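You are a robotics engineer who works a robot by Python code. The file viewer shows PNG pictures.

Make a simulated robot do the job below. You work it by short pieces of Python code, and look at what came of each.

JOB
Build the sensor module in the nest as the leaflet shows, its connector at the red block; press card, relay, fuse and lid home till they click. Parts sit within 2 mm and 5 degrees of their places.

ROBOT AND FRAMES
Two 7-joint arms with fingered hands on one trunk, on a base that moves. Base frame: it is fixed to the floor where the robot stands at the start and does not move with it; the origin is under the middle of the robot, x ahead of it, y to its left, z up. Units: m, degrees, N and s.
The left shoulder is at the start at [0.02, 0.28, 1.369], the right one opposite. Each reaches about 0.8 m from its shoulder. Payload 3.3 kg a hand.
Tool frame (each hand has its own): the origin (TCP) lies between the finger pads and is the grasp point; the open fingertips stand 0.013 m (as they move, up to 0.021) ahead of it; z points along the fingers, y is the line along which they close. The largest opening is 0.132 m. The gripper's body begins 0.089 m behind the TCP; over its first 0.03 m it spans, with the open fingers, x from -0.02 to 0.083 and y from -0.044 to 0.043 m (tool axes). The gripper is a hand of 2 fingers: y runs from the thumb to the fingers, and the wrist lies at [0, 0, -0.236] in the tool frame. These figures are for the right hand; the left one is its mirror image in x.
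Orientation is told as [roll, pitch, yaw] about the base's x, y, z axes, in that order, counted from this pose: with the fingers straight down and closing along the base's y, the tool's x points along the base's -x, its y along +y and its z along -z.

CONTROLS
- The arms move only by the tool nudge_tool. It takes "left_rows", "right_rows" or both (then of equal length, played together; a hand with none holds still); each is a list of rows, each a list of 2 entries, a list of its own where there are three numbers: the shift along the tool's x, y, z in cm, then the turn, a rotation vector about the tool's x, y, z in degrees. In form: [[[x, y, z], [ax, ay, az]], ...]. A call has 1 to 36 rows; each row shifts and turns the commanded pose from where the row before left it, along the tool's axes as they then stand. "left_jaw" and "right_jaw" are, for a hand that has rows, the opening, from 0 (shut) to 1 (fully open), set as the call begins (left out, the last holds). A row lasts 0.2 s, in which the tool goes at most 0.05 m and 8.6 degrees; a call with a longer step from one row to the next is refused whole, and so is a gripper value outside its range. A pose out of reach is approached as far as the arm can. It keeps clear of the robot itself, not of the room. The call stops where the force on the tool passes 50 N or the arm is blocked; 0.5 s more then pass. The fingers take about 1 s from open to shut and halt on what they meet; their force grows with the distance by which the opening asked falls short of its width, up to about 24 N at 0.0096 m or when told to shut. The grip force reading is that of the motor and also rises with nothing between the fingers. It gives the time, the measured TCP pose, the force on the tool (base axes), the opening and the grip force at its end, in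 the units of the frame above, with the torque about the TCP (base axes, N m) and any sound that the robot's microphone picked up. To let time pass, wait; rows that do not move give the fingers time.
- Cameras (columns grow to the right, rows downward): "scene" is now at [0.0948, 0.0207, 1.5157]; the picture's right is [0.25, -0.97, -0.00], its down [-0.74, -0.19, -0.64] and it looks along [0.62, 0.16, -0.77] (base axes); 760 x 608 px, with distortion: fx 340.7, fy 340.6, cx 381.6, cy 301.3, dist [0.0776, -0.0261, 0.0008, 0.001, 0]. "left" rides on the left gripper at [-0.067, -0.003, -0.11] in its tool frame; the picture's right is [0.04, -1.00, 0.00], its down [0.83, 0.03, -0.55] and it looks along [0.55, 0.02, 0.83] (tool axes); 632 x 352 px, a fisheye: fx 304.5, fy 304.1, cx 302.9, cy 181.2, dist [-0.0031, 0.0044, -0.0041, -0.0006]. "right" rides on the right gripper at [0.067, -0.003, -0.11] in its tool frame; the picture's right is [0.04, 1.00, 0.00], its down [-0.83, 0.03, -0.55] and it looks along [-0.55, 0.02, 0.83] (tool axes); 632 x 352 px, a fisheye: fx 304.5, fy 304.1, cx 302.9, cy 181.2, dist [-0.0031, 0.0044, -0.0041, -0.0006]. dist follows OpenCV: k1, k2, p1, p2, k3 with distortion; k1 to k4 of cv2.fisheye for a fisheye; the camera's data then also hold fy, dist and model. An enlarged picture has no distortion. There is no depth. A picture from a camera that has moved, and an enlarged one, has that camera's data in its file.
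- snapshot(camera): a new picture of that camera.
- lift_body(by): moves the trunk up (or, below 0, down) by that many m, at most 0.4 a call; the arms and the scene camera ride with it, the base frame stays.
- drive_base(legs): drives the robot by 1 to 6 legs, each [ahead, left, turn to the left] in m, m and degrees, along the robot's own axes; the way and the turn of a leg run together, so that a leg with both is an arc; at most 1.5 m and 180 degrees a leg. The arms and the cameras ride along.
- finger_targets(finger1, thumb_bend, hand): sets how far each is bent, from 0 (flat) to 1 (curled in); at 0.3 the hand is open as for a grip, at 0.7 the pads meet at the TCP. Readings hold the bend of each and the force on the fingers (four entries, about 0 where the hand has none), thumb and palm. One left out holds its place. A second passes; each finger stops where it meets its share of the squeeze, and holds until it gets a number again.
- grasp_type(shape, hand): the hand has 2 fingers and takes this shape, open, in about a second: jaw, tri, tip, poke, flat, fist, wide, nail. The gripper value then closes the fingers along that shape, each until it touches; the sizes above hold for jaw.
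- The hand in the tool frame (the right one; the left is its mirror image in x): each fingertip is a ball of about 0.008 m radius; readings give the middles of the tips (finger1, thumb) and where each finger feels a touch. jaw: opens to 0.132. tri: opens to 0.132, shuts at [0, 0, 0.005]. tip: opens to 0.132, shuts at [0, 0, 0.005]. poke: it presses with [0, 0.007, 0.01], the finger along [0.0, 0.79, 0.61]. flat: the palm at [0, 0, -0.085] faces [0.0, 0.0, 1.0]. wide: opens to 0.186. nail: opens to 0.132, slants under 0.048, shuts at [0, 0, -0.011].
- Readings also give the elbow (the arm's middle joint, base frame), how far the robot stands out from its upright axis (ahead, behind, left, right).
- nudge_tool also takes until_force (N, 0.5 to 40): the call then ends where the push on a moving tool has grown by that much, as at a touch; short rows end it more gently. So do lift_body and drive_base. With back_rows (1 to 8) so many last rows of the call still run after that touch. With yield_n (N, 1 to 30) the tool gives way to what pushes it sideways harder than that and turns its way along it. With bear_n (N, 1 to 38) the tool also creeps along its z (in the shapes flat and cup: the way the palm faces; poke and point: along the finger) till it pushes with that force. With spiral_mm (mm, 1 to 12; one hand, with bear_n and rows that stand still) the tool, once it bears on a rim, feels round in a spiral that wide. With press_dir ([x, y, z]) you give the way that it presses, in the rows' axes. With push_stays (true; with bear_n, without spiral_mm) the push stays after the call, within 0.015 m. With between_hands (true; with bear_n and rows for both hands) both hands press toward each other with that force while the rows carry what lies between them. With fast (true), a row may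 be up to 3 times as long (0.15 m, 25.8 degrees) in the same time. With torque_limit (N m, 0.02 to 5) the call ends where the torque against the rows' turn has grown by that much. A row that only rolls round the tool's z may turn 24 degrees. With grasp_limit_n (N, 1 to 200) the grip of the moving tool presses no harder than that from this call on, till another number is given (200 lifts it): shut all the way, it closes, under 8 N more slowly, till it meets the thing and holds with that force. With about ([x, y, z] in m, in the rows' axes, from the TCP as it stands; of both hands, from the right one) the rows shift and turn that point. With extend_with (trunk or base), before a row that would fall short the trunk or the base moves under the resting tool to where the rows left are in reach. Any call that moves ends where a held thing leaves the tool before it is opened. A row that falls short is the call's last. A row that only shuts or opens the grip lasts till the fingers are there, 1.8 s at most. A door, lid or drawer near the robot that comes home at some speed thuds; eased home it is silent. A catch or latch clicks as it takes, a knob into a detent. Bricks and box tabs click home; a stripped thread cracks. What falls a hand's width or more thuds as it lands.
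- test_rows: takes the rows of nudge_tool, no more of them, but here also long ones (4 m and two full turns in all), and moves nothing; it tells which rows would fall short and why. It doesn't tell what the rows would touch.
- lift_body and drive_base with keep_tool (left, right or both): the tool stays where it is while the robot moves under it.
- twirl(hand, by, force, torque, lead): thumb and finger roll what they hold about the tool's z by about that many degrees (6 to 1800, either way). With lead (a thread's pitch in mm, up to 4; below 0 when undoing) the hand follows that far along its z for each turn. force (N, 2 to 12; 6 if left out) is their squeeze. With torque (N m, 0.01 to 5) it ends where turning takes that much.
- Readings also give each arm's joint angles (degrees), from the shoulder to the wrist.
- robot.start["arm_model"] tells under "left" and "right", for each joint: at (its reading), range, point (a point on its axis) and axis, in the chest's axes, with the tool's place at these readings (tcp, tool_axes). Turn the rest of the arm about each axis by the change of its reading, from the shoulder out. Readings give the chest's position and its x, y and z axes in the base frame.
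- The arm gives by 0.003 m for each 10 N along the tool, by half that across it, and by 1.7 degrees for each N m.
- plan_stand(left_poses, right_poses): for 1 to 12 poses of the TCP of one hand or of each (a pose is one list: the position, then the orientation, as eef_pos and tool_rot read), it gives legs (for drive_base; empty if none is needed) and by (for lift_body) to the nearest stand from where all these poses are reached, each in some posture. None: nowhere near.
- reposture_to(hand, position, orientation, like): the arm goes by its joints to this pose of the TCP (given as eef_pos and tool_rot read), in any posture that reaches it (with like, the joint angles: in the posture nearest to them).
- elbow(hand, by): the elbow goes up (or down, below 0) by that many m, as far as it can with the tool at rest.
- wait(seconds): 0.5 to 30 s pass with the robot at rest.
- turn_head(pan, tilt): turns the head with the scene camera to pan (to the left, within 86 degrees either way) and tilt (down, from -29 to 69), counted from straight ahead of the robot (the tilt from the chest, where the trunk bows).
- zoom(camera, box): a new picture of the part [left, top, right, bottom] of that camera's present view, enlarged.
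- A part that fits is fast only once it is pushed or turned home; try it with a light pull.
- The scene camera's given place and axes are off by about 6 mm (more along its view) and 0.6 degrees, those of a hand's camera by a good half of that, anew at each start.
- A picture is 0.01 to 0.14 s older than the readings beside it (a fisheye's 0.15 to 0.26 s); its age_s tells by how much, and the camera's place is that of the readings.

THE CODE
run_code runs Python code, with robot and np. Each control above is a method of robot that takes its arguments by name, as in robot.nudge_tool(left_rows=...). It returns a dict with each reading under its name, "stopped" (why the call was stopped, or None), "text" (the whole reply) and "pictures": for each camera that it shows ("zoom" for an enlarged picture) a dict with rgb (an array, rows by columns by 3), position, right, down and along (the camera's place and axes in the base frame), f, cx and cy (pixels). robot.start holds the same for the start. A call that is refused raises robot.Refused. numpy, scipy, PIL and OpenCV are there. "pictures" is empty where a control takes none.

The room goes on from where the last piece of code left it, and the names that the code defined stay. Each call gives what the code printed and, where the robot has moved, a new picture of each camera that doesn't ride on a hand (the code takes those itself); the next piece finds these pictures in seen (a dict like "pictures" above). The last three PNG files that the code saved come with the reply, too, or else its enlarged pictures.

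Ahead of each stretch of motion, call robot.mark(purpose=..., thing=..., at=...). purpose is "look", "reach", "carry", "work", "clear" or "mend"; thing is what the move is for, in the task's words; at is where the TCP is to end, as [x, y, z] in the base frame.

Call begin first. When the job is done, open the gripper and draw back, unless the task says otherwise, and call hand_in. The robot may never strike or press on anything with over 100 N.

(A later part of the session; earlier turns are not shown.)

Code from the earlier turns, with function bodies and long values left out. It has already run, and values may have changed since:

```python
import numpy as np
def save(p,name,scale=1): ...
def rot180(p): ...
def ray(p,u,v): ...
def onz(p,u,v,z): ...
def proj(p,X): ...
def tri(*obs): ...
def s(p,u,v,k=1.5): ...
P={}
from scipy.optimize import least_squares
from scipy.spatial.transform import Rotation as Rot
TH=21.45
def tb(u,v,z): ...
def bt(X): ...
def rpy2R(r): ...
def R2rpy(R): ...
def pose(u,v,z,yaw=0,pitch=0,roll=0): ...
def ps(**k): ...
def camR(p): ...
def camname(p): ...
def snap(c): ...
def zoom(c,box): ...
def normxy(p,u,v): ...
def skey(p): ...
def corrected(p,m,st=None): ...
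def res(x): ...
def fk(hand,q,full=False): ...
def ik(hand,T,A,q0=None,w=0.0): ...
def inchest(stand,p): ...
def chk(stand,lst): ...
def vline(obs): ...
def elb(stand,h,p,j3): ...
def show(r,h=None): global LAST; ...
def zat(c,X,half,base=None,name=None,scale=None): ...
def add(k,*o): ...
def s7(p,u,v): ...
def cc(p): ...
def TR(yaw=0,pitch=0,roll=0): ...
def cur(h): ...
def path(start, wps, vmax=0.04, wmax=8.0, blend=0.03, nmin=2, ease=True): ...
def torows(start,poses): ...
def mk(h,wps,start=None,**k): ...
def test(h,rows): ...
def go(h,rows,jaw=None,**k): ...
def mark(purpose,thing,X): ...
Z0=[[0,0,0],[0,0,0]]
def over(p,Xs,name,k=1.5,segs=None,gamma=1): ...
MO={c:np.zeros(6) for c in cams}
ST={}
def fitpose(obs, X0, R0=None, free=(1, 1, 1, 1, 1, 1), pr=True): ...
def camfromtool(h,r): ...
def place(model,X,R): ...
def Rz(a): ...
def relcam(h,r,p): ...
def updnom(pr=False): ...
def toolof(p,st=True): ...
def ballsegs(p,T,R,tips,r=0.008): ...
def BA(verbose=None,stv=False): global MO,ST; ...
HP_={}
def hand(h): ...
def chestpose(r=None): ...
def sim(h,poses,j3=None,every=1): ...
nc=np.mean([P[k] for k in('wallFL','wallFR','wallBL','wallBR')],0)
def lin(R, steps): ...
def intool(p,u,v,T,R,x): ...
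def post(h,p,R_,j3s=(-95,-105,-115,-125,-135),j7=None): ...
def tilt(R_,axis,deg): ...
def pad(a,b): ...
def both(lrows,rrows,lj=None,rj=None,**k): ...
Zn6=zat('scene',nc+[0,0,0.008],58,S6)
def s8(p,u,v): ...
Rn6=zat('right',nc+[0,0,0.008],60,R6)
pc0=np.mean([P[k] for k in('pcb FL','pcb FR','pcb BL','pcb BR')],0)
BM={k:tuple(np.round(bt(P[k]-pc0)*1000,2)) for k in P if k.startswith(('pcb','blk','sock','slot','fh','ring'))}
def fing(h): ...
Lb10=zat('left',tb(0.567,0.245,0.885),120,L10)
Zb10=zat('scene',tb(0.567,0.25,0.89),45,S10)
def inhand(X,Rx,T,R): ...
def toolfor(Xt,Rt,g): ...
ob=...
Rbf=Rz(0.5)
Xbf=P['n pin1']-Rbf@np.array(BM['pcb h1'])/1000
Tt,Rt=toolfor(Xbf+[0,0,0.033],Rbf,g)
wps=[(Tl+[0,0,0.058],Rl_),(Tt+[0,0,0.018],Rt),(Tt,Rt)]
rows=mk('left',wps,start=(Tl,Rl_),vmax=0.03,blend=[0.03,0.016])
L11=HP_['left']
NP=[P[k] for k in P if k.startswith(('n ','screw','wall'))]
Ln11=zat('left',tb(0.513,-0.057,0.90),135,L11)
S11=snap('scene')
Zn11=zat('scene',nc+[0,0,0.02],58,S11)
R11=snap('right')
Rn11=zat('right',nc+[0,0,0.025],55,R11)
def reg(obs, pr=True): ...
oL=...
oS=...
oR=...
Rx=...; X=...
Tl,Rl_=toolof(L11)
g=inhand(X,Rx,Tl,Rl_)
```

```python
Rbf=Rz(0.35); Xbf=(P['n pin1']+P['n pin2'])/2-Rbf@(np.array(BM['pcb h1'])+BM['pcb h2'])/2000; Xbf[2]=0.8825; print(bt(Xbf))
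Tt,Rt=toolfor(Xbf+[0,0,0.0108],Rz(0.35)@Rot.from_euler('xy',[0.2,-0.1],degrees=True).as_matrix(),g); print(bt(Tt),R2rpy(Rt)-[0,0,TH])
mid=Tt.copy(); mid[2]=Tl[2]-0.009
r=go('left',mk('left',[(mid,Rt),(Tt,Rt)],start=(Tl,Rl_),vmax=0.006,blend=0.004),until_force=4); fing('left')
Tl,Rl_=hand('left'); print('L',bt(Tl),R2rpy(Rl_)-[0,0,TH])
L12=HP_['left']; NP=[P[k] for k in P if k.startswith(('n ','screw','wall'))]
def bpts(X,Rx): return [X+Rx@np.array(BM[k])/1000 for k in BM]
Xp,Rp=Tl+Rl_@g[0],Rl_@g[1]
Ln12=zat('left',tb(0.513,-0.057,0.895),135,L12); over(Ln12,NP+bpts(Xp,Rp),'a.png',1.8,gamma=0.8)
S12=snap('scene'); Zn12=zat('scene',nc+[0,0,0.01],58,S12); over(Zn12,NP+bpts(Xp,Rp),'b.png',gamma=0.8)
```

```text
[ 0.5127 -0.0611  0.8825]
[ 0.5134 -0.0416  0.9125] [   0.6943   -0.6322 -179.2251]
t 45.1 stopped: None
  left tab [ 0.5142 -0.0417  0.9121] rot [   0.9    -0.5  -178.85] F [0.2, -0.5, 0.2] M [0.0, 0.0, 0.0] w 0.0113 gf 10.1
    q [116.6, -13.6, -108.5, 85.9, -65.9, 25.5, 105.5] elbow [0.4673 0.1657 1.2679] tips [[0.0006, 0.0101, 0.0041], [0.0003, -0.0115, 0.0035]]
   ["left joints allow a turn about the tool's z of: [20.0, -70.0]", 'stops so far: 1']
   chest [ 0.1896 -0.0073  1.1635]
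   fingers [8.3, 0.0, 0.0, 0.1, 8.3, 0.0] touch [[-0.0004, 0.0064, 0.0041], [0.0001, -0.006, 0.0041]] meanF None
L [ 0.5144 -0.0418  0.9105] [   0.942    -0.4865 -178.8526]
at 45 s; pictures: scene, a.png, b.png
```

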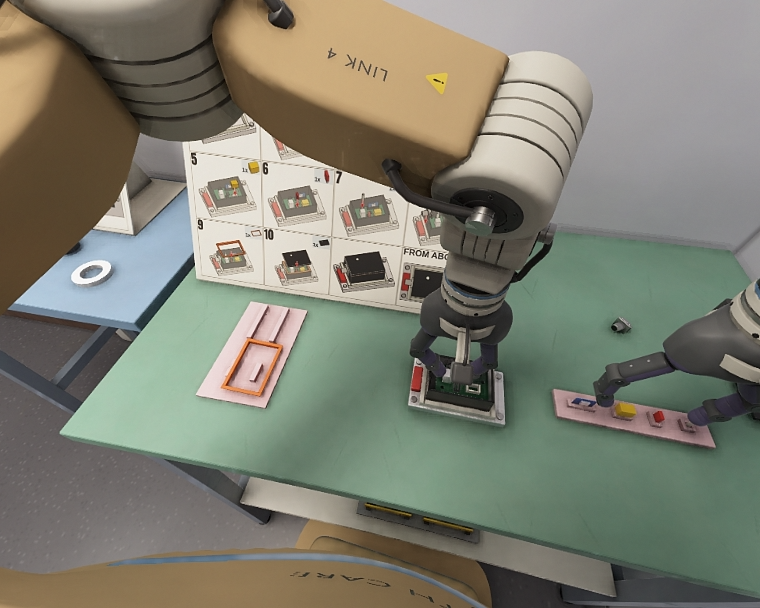

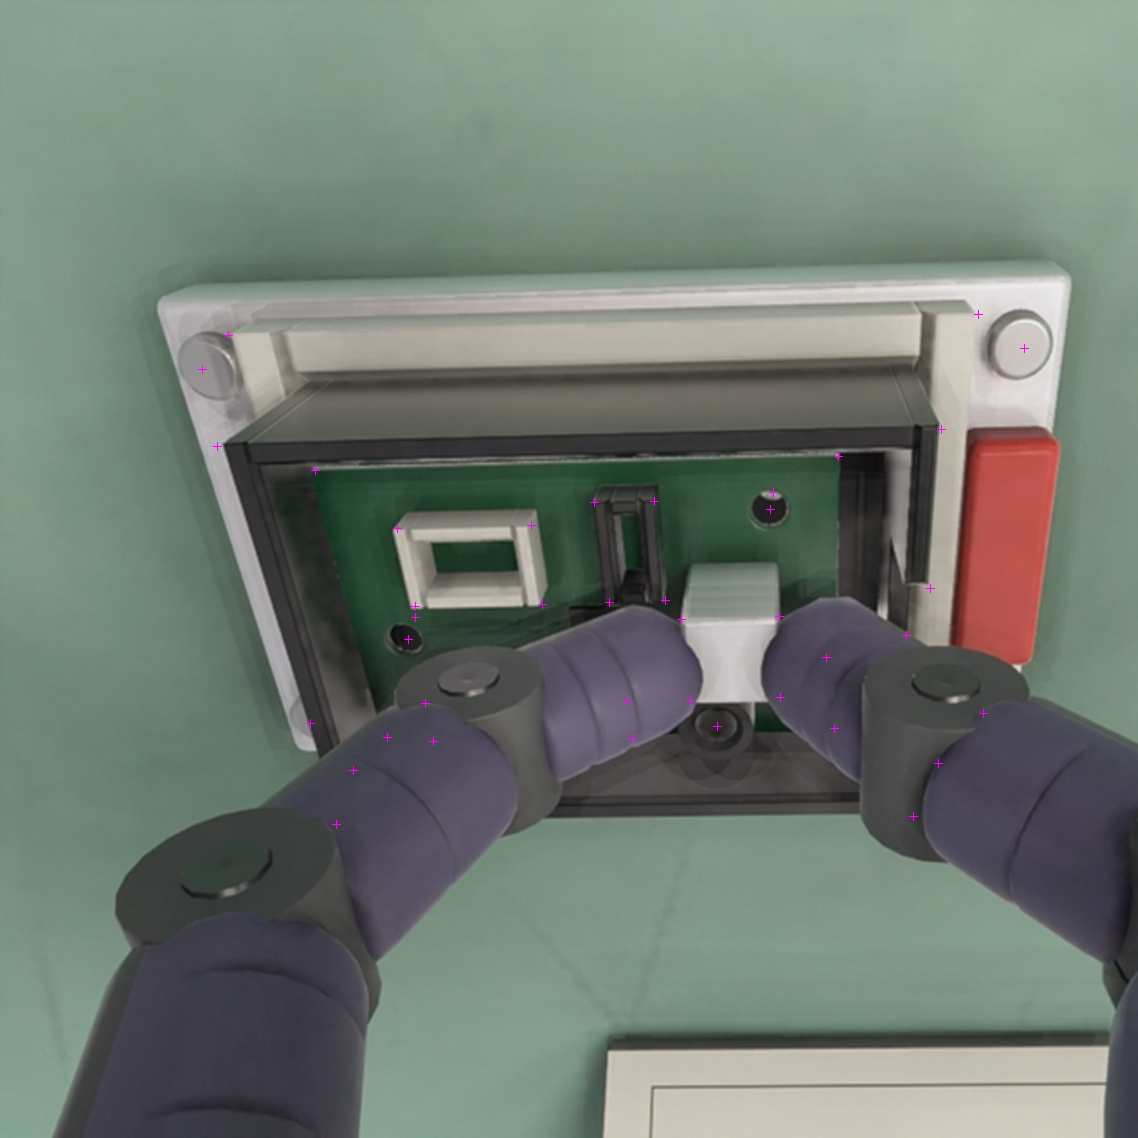

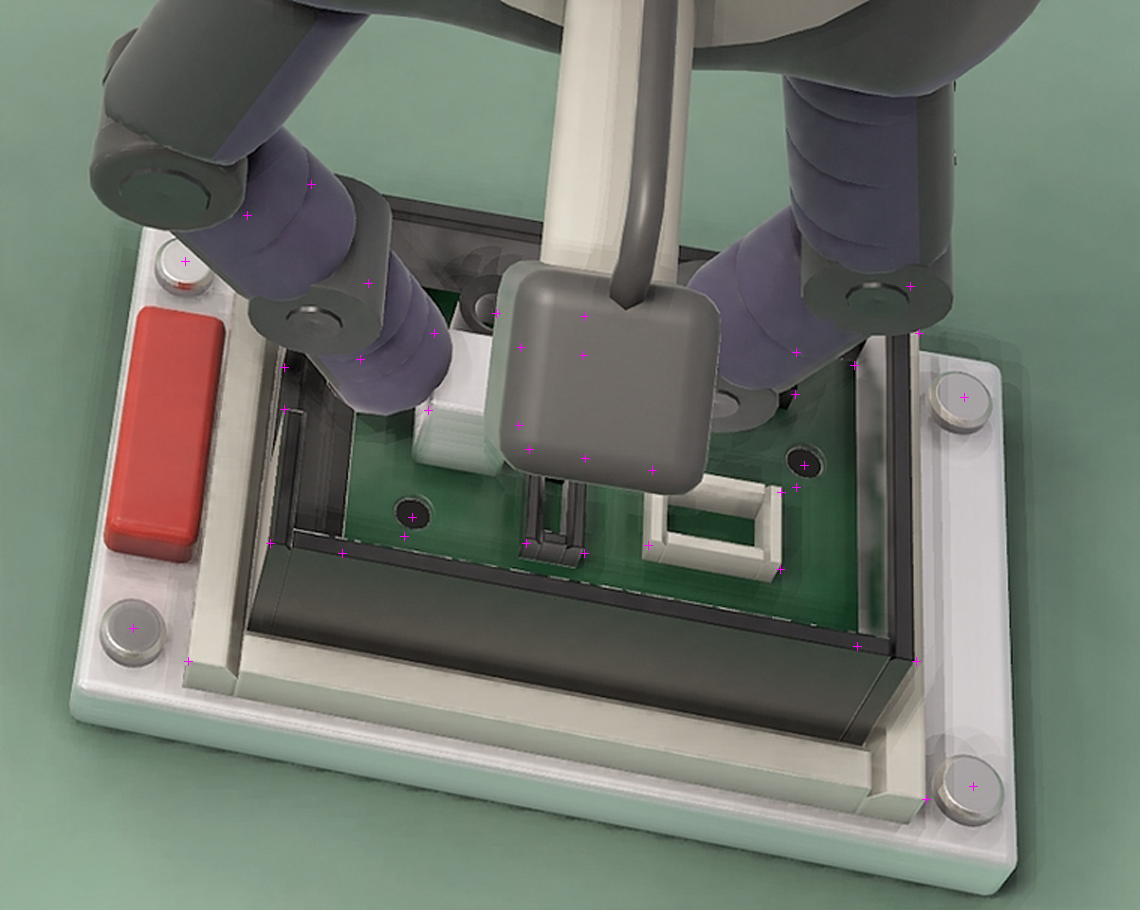

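```python
reg([('n FR',*s8(Ln12,222,443)),('n FL',*s8(Ln12,939,425)),('screwFL',*s8(Ln12,1021,345)),('screwFR',*s8(Ln12,206,366)),('wallFL',*s8(Ln12,974,311)),('wallFR',*s8(Ln12,230,333)),('n notchF',*s8(Ln12,927,583))])
reg([('n FR',*s(Zn12,914,660)),('n FL',*s(Zn12,268,543)),('screwFL',*s(Zn12,131,628)),('screwFR',*s(Zn12,971,785)),('screwBR',*s(Zn12,962,397))])
oL=[(BM['pcb h1'],*s8(Ln12,770,509)),(BM['pcb h2'],*s8(Ln12,405,639)),(BM['sock FR'],*s8(Ln12,393,529)),(BM['sock BR'],*s8(Ln12,412,607)),(BM['sock FL'],*s8(Ln12,531,525)),(BM['ring'],*s8(Ln12,716,727))]
oS=[(BM['pcb h1'],*s(Zn12,413,512)),(BM['pcb h2'],*s(Zn12,805,461)),(BM['sock BR'],*s(Zn12,782,488)),(BM['sock FL'],*s(Zn12,645,542))]
for o in (oL,oS,oL+oS): X,Rx=fitpose(o,Xbf+[0,0,0.01])
for k,q in(('pcb h1','n pin1'),('pcb h2','n pin2')): print(k,np.round(bt(X+Rx@np.array(BM[k])/1000-P[q])*1000,2))
Tl,Rl_=toolof(L12); print(bt(Tl)); print(bt(Tl+Rl_@g[0]))
```

```text
reg left [0.   0.12 1.29] [ 0.3 -0.2 -0.4] res [0.1  0.12 0.08 0.12 0.11 0.13 0.08]
reg scene [-0.1  -0.12  0.04] [-0.1 -0.2 -0.3] res [0.09 0.02 0.05 0.04 0.04]
pose tab [513.5 -61.3 893.6] rpy [-0.65  0.44  0.39] res [0.04 0.09 0.18 0.04 0.2  0.09]
pose tab [515.7 -62.1 889.4] rpy [-1.37 -1.49 -0.2 ] res [0.06 0.13 0.26 0.19]
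pose tab [513.6 -61.4 893.3] rpy [-0.65 -0.05  0.32] res [0.02 0.08 0.36 0.13 0.14 0.11 0.24 0.18 0.12 0.5 ]
pcb h1 [ 0.81 -0.31  5.6 ]
pcb h2 [ 0.97 -0.15  6.13]
[ 0.5144 -0.0416  0.9118]
[ 0.5139 -0.0613  0.8927]
at 45 s; pictures: none, as the robot has not moved
```

```python
steps=[(-0.5,0.1,-1.2),(-0.5,0.1,-1.5),(0,0,-1.5),(0,0,-1.5),(0,0,-1.2),(0,0,-1),(0,0,-1),(0,0,-0.8),(0,0,-0.8),(0,0,-0.7)]
r=go('left',lin(Rl_,steps),until_force=3); fing('left')
Tl,Rl_=hand('left'); print('L',bt(Tl),R2rpy(Rl_)-[0,0,TH])
L13=HP_['left']; Xp,Rp=Tl+Rl_@g[0],Rl_@g[1]
Ln13=zat('left',tb(0.513,-0.057,0.895),135,L13); over(Ln13,NP+bpts(Xp,Rp),'a.png',1.8,gamma=0.8)
S13=snap('scene'); Zn13=zat('scene',nc+[0,0,0.01],58,S13); over(Zn13,NP+bpts(Xbf,Rbf),'b.png',gamma=0.8)
```

```text
t 47.9 stopped: stopped in row 10 (left hand): the force on the tool changed by as much as was asked; the commanded pose now lies on the row's line, as far along as the tool got
  left tab [ 0.5125 -0.0408  0.9017] rot [   0.9    -0.4  -178.85] F [1.7, -0.1, 1.1] M [-0.02, 0.01, -0.05] w 0.0108 gf 9.9
    q [115.3, -13.5, -108.9, 86.5, -65.5, 23.9, 105.9] elbow [0.4724 0.1645 1.2653] tips [[0.0001, 0.0123, 0.0038], [0.0003, -0.0115, 0.0035]]
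   ["left joints allow a turn about the tool's z of: [30.0, -70.0]", 'stops so far: 1', "stopped in row 10 (left hand): the force on the tool changed by as much as was asked; the commanded pose now lies on the row's line, as far along as the tool got"]
   chest [ 0.1895 -0.0075  1.1635]
   fingers [9.3, 0.0, 0.0, 0.1, 10.3, 0.0] touch [[0.0, 0.0064, 0.0038], [0.0016, -0.0072, 0.0035]] meanF None
L [ 0.5129 -0.0417  0.9019] [   0.9291   -0.4198 -178.904 ]
at 48 s; pictures: scene, a.png, b.png
```

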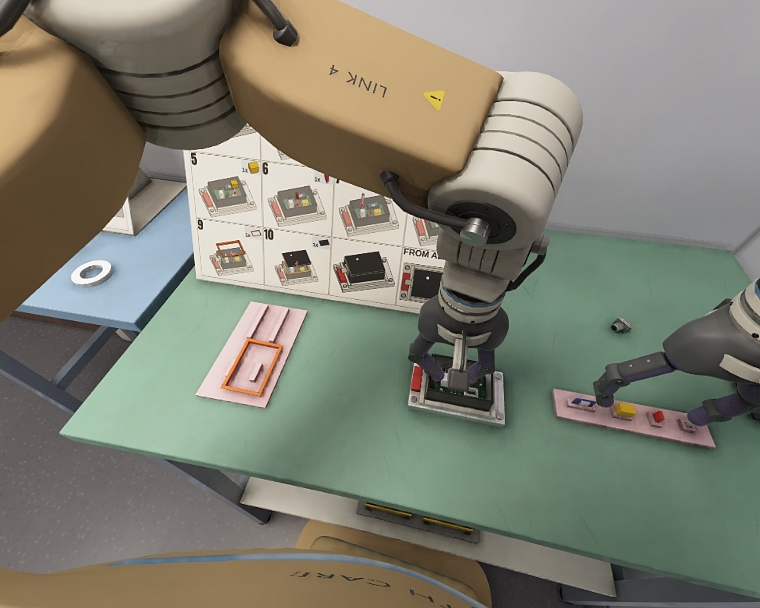

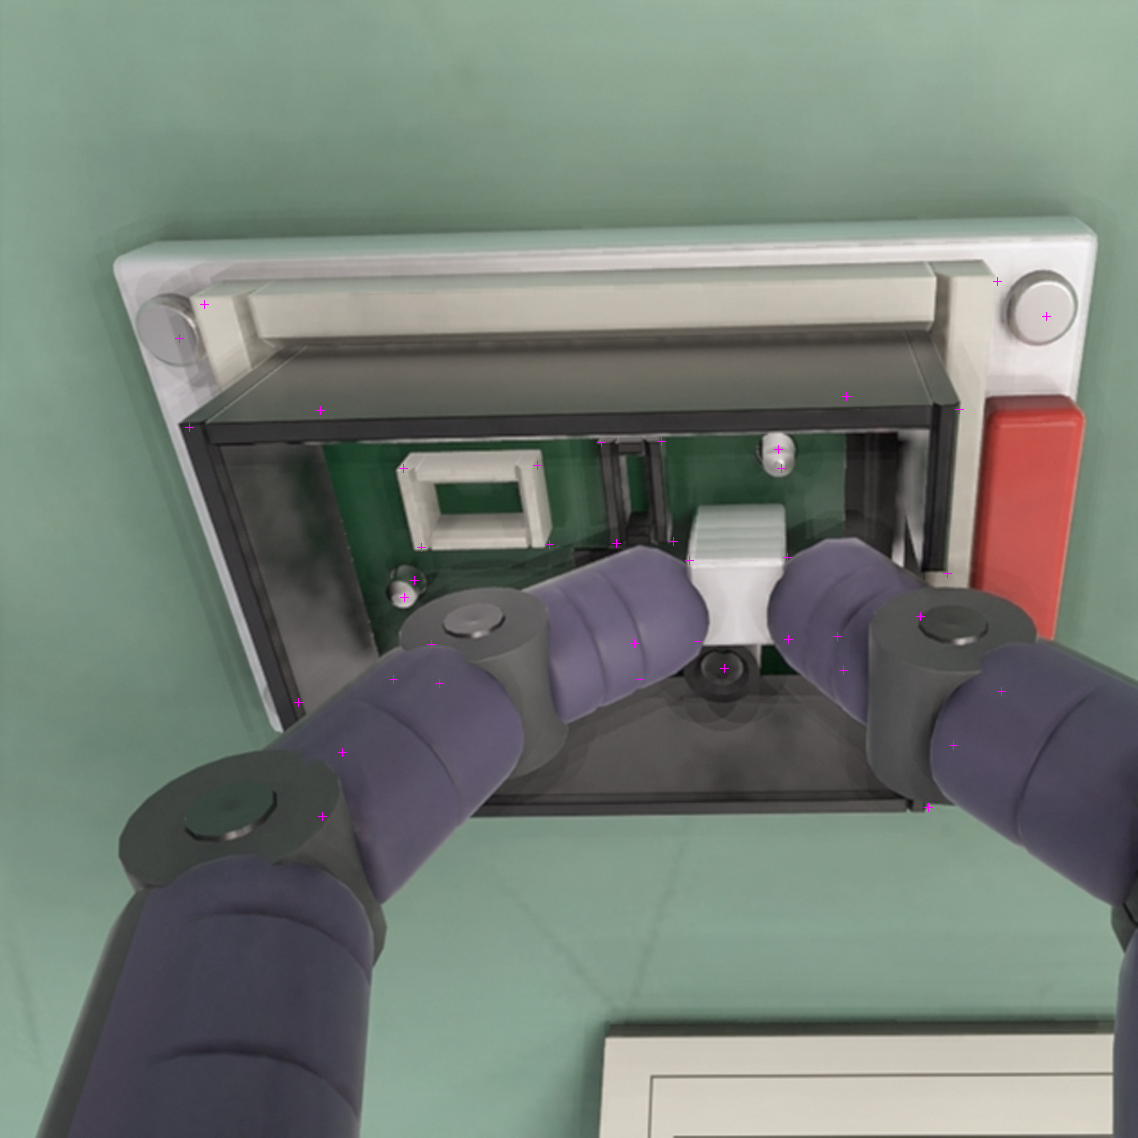

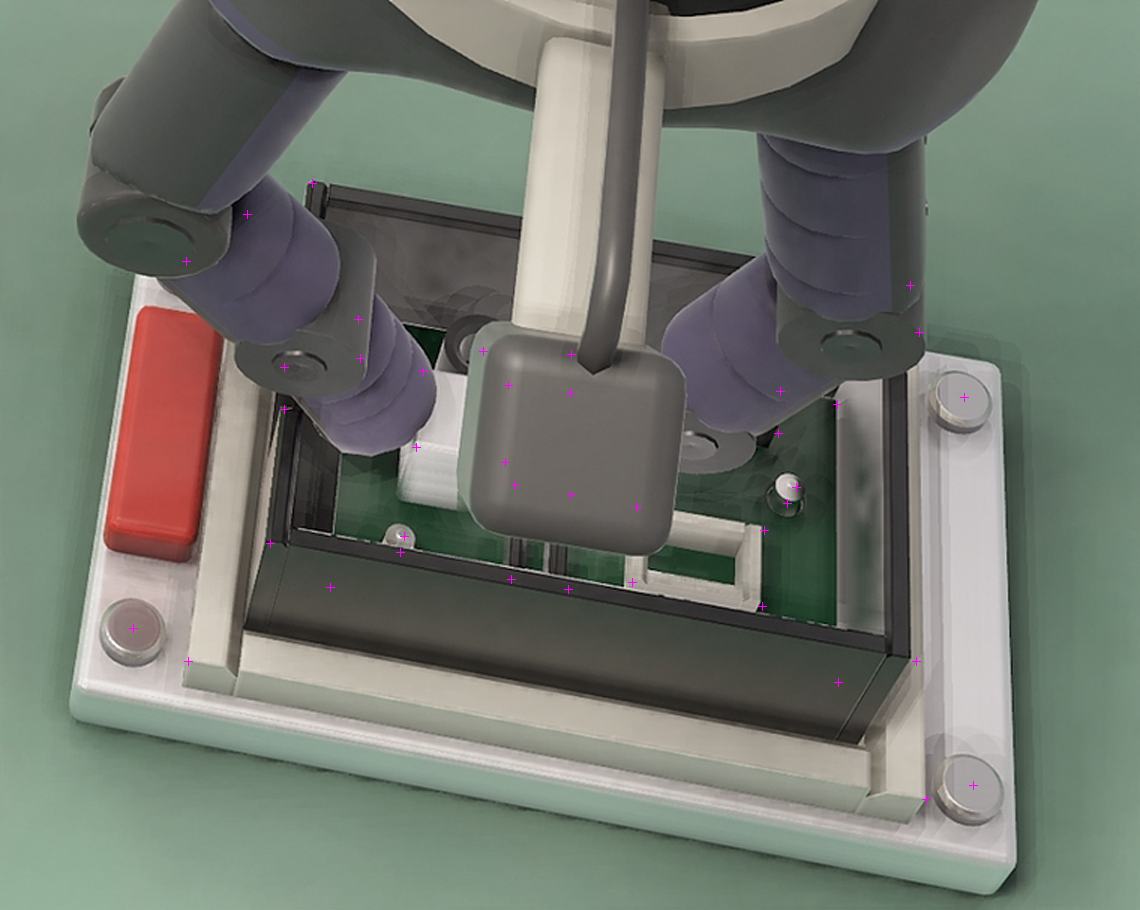

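```python
r=go('left',lin(Rl_,[(0.3,-0.2,2.2),(0.3,-0.2,2.2)])); fing('left')
Tl,Rl_=hand('left'); print('L',bt(Tl),R2rpy(Rl_)-[0,0,TH])
L14=HP_['left']; Xp,Rp=Tl+Rl_@g[0],Rl_@g[1]
Ln14=zat('left',tb(0.513,-0.057,0.895),135,L14); over(Ln14,NP,'a.png',1.8,gamma=0.8)
```

```text
t 48.6 stopped: None
  left tab [ 0.5116 -0.0402  0.9059] rot [   0.9    -0.4  -178.85] F [0.1, -0.4, -0.3] M [-0.01, 0.0, 0.01] w 0.0108 gf 10.1
    q [115.8, -13.5, -108.6, 86.2, -65.9, 24.6, 105.6] elbow [0.4713 0.1624 1.2685] tips [[0.0001, 0.0123, 0.0038], [0.0003, -0.0115, 0.0035]]
   ["left joints allow a turn about the tool's z of: [30.0, -70.0]", 'stops so far: 1']
   chest [ 0.1895 -0.0073  1.1635]
   fingers [8.6, 0.0, 0.0, 0.0, 8.7, 0.1] touch [[-0.0004, 0.0068, 0.0047], [-0.0003, -0.0063, 0.004]] meanF None
L [ 0.5142 -0.0417  0.9065] [   1.0463   -0.4509 -178.9125]
at 49 s; pictures: scene, a.png
```

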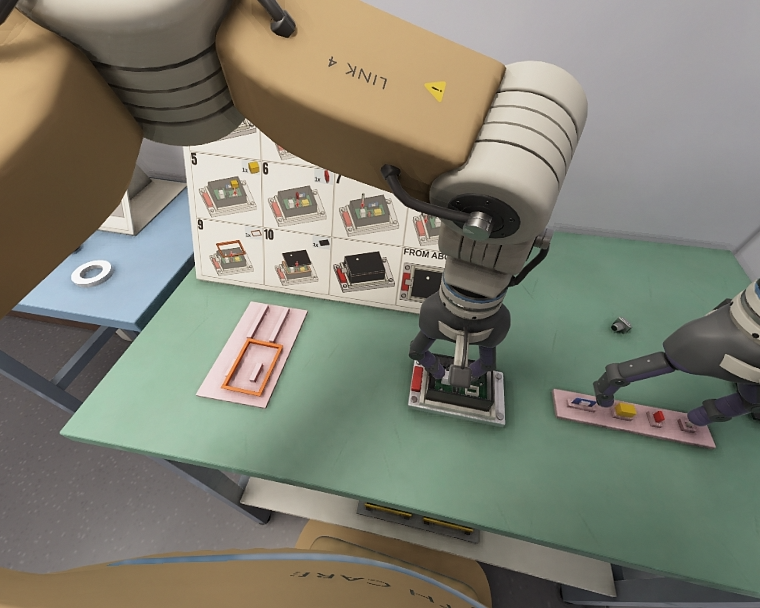

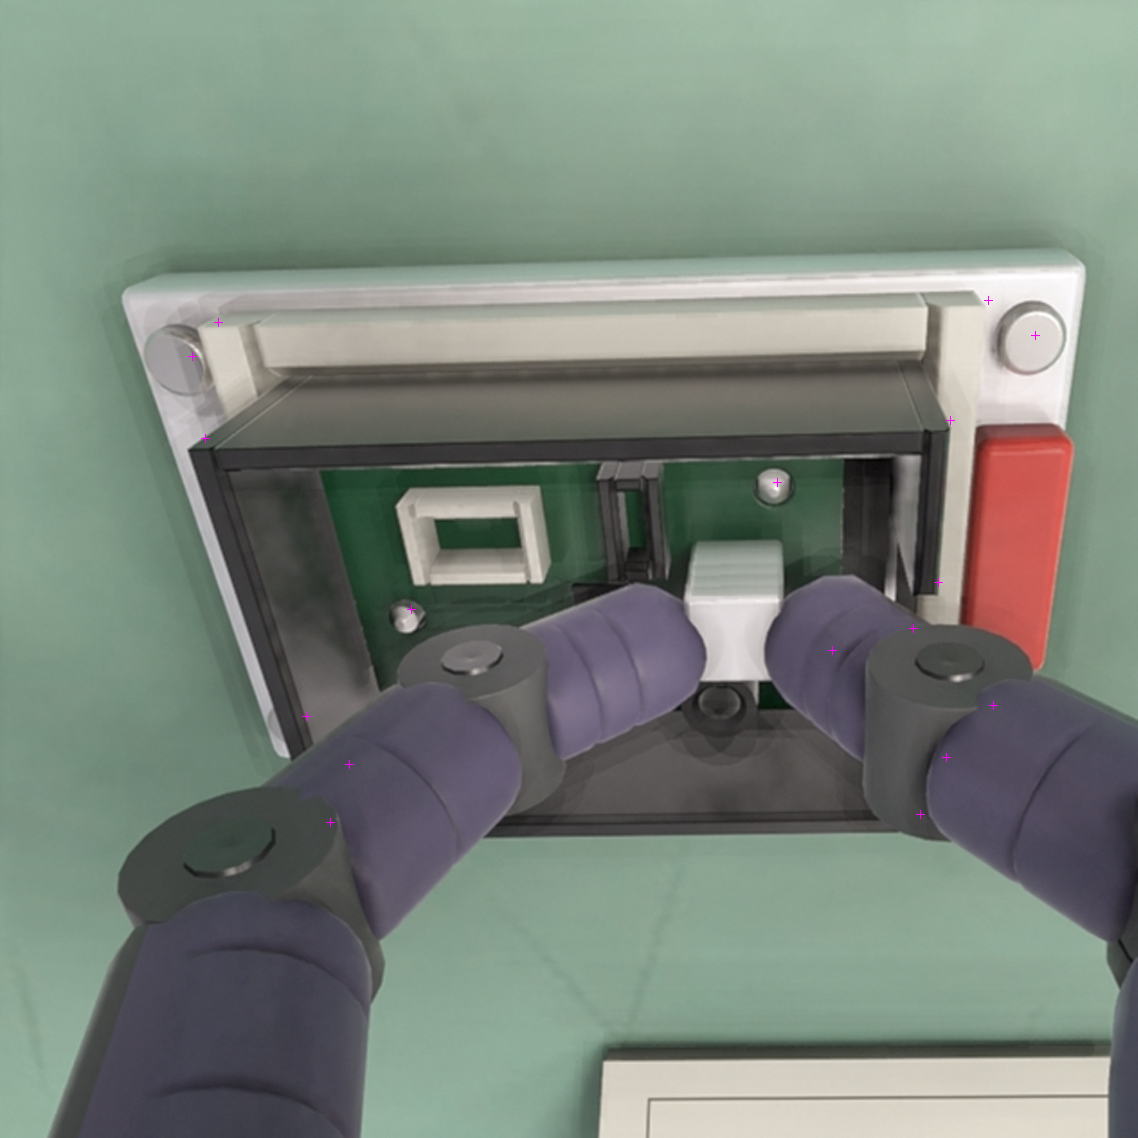

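```python
Tr,Rr=hand('right')
lp=tb(0.525,0.14,0.985)
lrows=lin(Rl_,[(0,0,0.5),(0,-0.2,1.5)])
T1=Tl+[0,0,0.002]
lrows+=mk('left',[(T1+[0,0,0.04],Rl_),(lp,TR(90))],start=(T1,Rl_),blend=0.02,wmax=7.5)
cardc=(P['card L']+P['card R'])/2; print(bt(cardc))
hov=cardc+[0,0,0.021]
rrows=[Z0]*8+mk('right',[(hov+[0,0,0.015],TR(0.3)),(hov,TR(0.3))],start=(Tr,Rr),vmax=0.012,blend=0.012)
a,b=pad(lrows,rrows); print(len(lrows),len(rrows),robot.test_rows(left_rows=a,right_rows=b)['text'][:100])
mark('clear','board',lp)
r=both(lrows,rrows,lj=0.11,rj=0.25)
Tl,Rl_=hand('left'); Tr,Rr=hand('right'); print('R',bt(Tr),R2rpy(Rr)-[0,0,TH],'aim',bt(hov))
S15=snap('scene'); L15=HP_['left']; R15=HP_['right']
Zn15=zat('scene',nc+[0,0,0.008],52,S15); over(Zn15,NP+bpts(Xbf,Rbf),'a.png',gamma=0.8)
Ln15=zat('left',nc+[0,0,0.008],48,L15); over(Ln15,NP+bpts(Xbf,Rbf),'b.png',1.8,gamma=0.8)
SP=[P[k] for k in P if k.startswith(('card','relay','fuse','pipe','hcard','shield'))]
Rs15=zat('right',cardc+[0,0,0.003],85,R15); over(Rs15,SP,'c.png',1.8,segs=ballsegs(Rs15,Tr,Rr,LAST['right_fingertips']))
```

```text
[ 0.5245 -0.2177  0.8883]
21 16 every row is in reach
left fingertips at the last pose, as now bent (base frame): [[0.426, 0.318, 0.
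t 54.8 stopped: None
  left tab [0.5236 0.1397 0.9859] rot [ 0.4  -0.2  89.95] F [0.7, -1.3, 1.1] M [-0.02, -0.03, -0.01] w 0.0132 gf 0.1
    q [137.1, 17.8, -119.1, 116.3, -59.0, 32.6, 9.6] elbow [0.4304 0.3251 1.3575] tips [[-0.0002, 0.015, 0.0051], [0.0002, -0.0161, 0.0053]]
  right tab [ 0.5255 -0.2185  0.909 ] rot [-0.1   0.3   0.25] F [-0.5, -0.6, 0.5] M [-0.01, 0.0, 0.0] w 0.0334 gf 0.1
    q [118.5, 23.8, -114.2, 113.8, -68.6, 16.9, 84.6] elbow [ 0.4353 -0.3959  1.278 ] tips [[0.0001, 0.024, 0.0049], [0.0001, -0.0247, 0.0051]]
   ["left joints allow a turn about the tool's z of: [190.0, -160.0]", "right joints allow a turn about the tool's z of: [90.0, -260.0]", 'stops so far: 1']
   chest [ 0.1891 -0.0067  1.1632]
R [ 0.5263 -0.2177  0.9094] [-0.0224  0.2496  0.1908] aim [ 0.5245 -0.2177  0.9093]
at 55 s; pictures: scene, a.png, b.png, c.png
```

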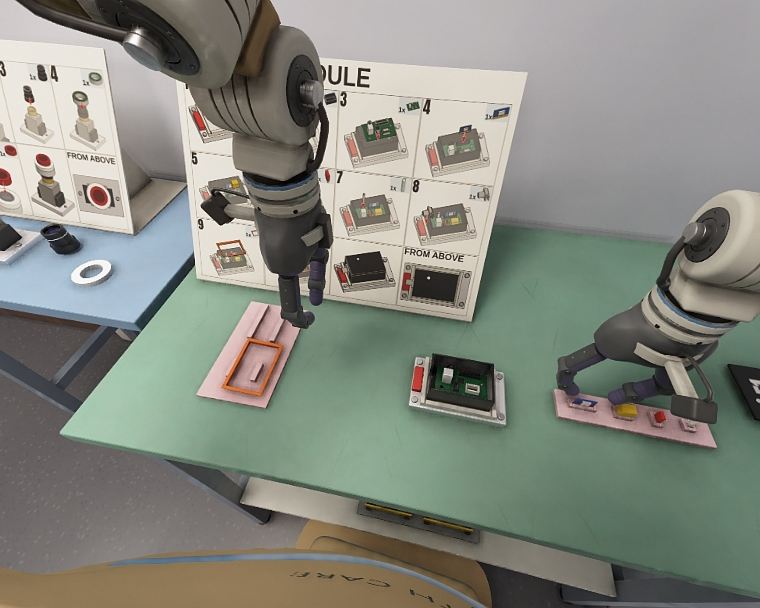

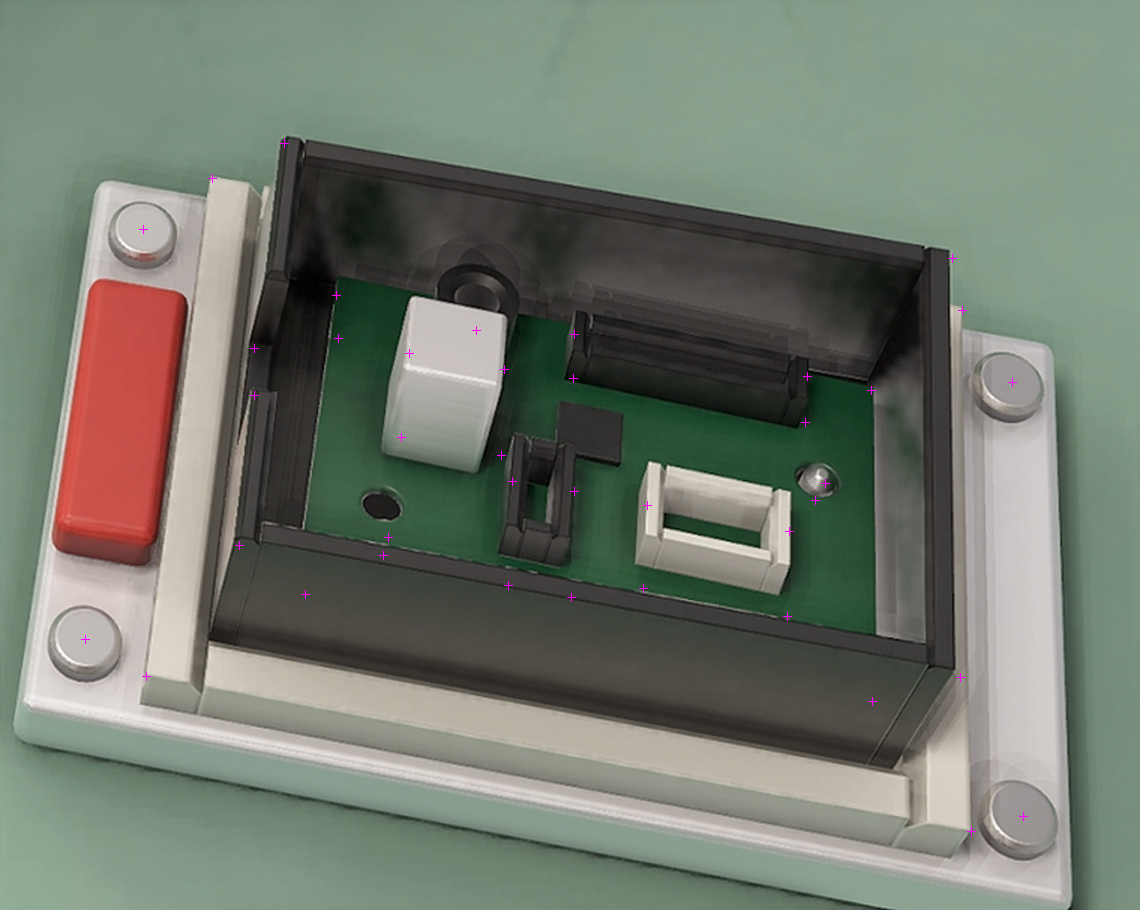

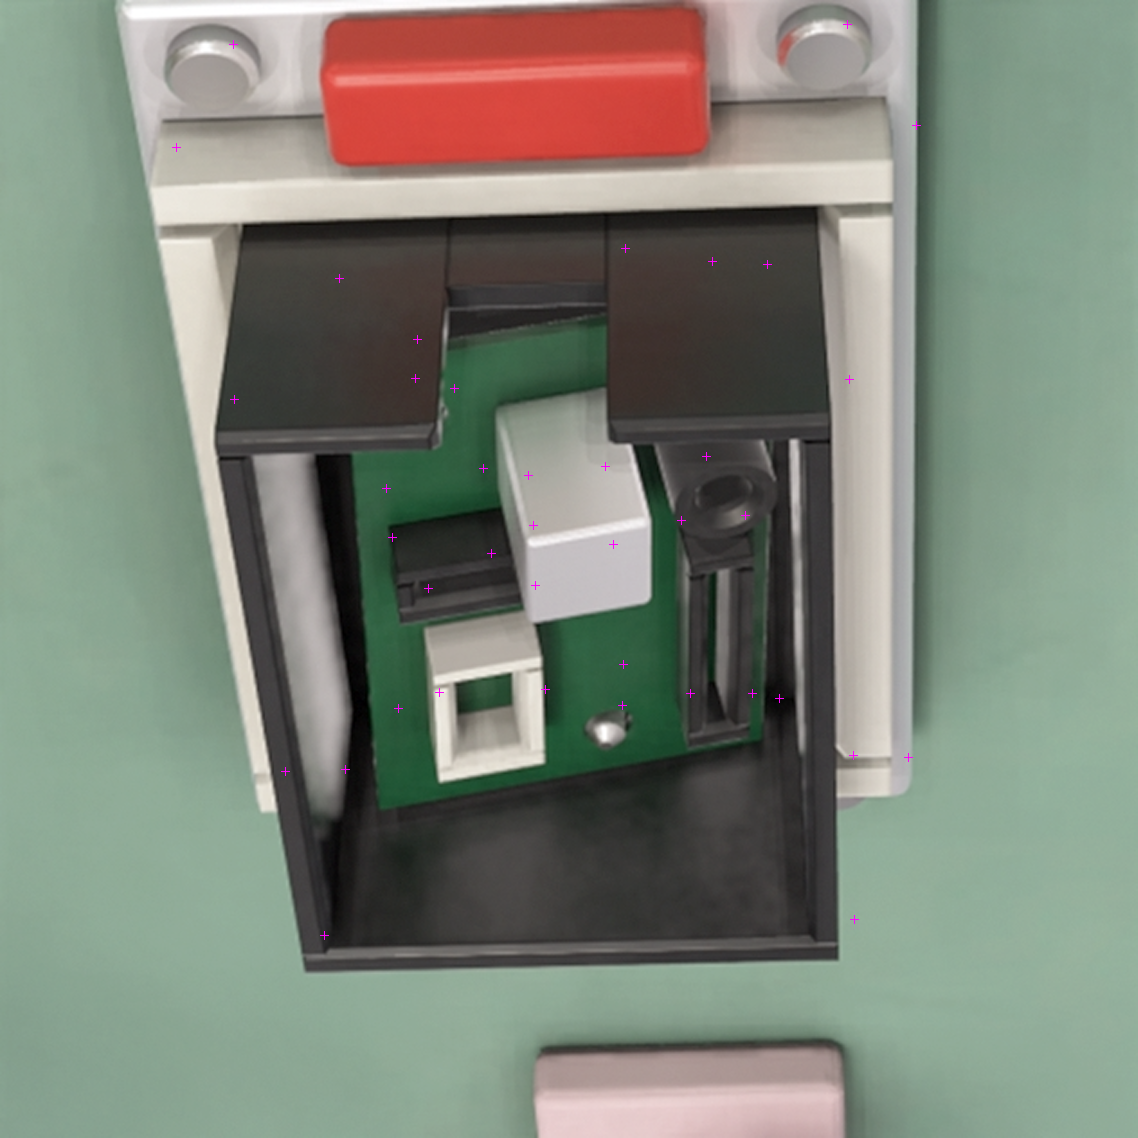

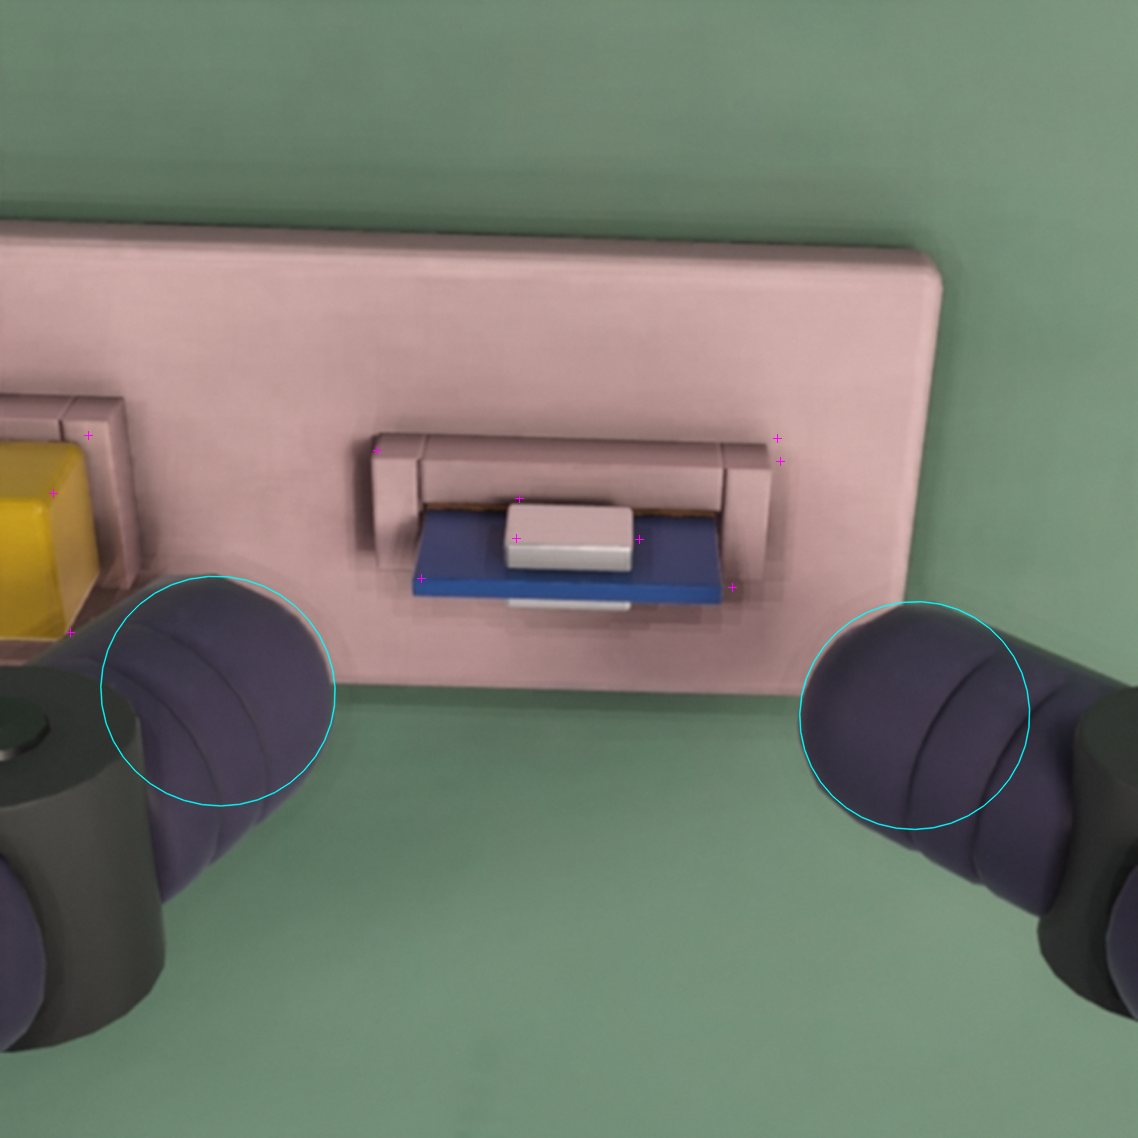

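```python
reg([('screwFL',*s(Zn15,84,639)),('screwFR',*s(Zn15,1021,816)),('screwBR',*s(Zn15,1011,382)),('screwBL',*s(Zn15,142,229)),('wallBL',*s(Zn15,210,178)),('wallFL',*s(Zn15,145,675)),('wallFR',*s(Zn15,968,830))])
reg([('screwFL',*s8(Ln15,212,81)),('screwBL',*s8(Ln15,826,59)),('wallFL',*s8(Ln15,152,183)),('wallBL',*s8(Ln15,893,159)),('wallFR',*s8(Ln15,262,812)),('wallBR',*s8(Ln15,890,796))])
for k,a,b in (('FL',s(Zn15,235,541),s8(Ln15,215,431)),('BL',s(Zn15,285,137),s8(Ln15,830,413)),('BR',s(Zn15,949,251),s8(Ln15,838,959)),('FR',s(Zn15,955,670),s8(Ln15,305,971))):
    X,e=tri((cc(a[0]),*a[1:]),(cc(b[0]),*b[1:])); print(k,np.round(bt(X)*1000,1),e,np.round(bt(X-P['n '+k])*1000,1))
oS=[(BM['pcb h1'],*s(Zn15,382,503)),(BM['pcb h2'],*s(Zn15,818,480)),(BM['pcb BL'],*s(Zn15,338,276)),(BM['pcb BR'],*s(Zn15,873,384)),(BM['sock BR'],*s(Zn15,790,492)),(BM['sock BL'],*s(Zn15,648,462)),(BM['blk BL'],*s(Zn15,411,295)),(BM['blk BR'],*s(Zn15,508,311)),(BM['blk FR'],*s(Zn15,504,380)),(BM['blk FL'],*s(Zn15,400,364)),(BM['ring'],*s(Zn15,478,293))]
oL=[(BM['pcb FR'],*s8(Ln15,378,808)),(BM['pcb BR'],*s8(Ln15,763,739)),(BM['sock FR'],*s8(Ln15,438,782)),(BM['sock BR'],*s8(Ln15,545,763)),(BM['blk FR'],*s8(Ln15,533,623)),(BM['blk BR'],*s8(Ln15,652,601)),(BM['ring'],*s8(Ln15,726,501))]
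for o in (oL,oS,oL+oS): X,Rx=fitpose(o,Xbf+[0,0,0.004])
for k,q in(('pcb h1','n pin1'),('pcb h2','n pin2')): print(k,np.round(bt(X+Rx@np.array(BM[k])/1000-P[q])*1000,2))
for k in BM:
    if k.startswith(('pcb','blk')): print(k,np.round(bt(X+Rx@np.array(BM[k])/1000)*1000,1))
print(bt(P['n pin1']),bt(P['n pin2']))
```

```text
reg scene [-0.21 -0.15  0.29] [-0.1 -0.1  0.3] res [0.04 0.06 0.08 0.03 0.07 0.11 0.09]
reg left [ 1.46  0.78 -2.2 ] [ 4.4 -0.   1.4] res [0.32 0.11 0.09 0.35 0.37 0.13]
FL [485.5 -17.3 905.1] [0.1, 0.1] [ 0.6  0.3 -0.6]
BL [540.3 -17.  905.4] [0.5, 0.5] [ 0.6  0.  -0.3]
BR [540.8 -98.4 906.1] [0.2, 0.2] [0.5 0.3 0.3]
FR [486.1 -99.  905.9] [0.2, 0.2] [ 0.6  0.4 -0.1]
pose tab [514.6 -61.2 885.9] rpy [-0.96 11.31 -2.28] res [0.19 0.21 0.04 0.01 0.3  0.11 0.26]
pose tab [513.7 -60.2 888.9] rpy [-0.54 12.04 -2.07] res [0.19 0.2  0.14 0.36 0.29 0.29 0.29 0.29 0.57 0.28 0.19]
pose tab [514.8 -60.5 886.6] rpy [-0.72 11.51 -2.36] res [0.23 0.12 0.22 0.17 0.47 0.32 0.51 0.18 0.22 0.2  0.45 0.03 0.17 0.11 0.47 0.83 0.3  0.29]
pcb h1 [3.51 1.22 1.7 ]
pcb h2 [ 0.99  0.59 -1.32]
pcb FL [495.8 -26.  890.5]
pcb FR [493.2 -93.5 891.1]
pcb BR [533.9 -94.9 882.9]
pcb BL [536.4 -27.5 882.1]
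pcb h1 [502.2 -35.  889.3]
pcb h2 [517.8 -87.5 886.3]
blk BL [523.9 -34.9 902. ]
blk BR [523.6 -46.4 901.9]
blk FR [512.2 -46.2 904.6]
blk FL [512.6 -34.4 904.2]
[ 0.4987 -0.0363  0.8876] [ 0.5168 -0.0881  0.8876]
at 55 s; pictures: none, as the robot has not moved
```

```python
btop=X+Rx@np.mean([BM[k] for k in BM if k.startswith('blk')],0)/1000; print(bt(btop))
Tl,Rl_=toolof(L15)
hv=np.array([btop[0],btop[1],0.9225]); mark('mend','board',hv-[0,0,0.01])
rows=mk('left',[(hv+[0,0,0.025],TR(90)),(hv,TR(90))],start=(Tl,Rl_),vmax=0.035,blend=0.022); test('left',rows)
r=go('left',rows,jaw=0.0,grasp_limit_n=4); fing('left')
Tl,Rl_=hand('left'); print('L',bt(Tl),R2rpy(Rl_)-[0,0,TH],'aim',bt(hv))
L16=HP_['left']; S16=snap('scene')
Ln16=zat('left',tb(0.513,-0.05,0.895),115,L16); over(Ln16,NP+bpts(X,Rx),'a.png',1.8,gamma=0.8)
Zn16=zat('scene',nc+[0,0,0.012],55,S16); over(Zn16,NP+bpts(X,Rx),'b.png',gamma=0.8,segs=ballsegs(Zn16,Tl,Rl_,LAST['left_fingertips']))
```

```text
[ 0.5181 -0.0405  0.9032]
test 9 rows: every row is in reach
left fingertips at the last pose, as now bent (base frame): [[0.483, 0.147, 0.919], [0.512, 0.158, 0.919]]
t 58.1 stopped: None
  left tab [ 0.5206 -0.0393  0.9241] rot [-0.1  -0.1  89.95] F [0.2, -0.2, -0.5] M [-0.01, -0.05, -0.01] w 0.0 gf 3.9
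    q [118.6, -14.3, -108.5, 84.1, -67.3, 27.8, 13.0] elbow [0.4634 0.1616 1.281 ] tips [[0.0001, 0.0068, 0.0061], [-0.0002, -0.0056, 0.0048]]
   ["left joints allow a turn about the tool's z of: [10.0, -160.0]", 'stops so far: 1']
   chest [ 0.1877 -0.008   1.164 ]
   fingers [0.0, 0.0, 0.0, 0.0, 0.1, 0.0] touch None meanF None
L [ 0.5197 -0.0398  0.9239] [-0.0359  0.0817 89.9671] aim [ 0.5181 -0.0405  0.9225]
at 58 s; pictures: scene, a.png, b.png
```

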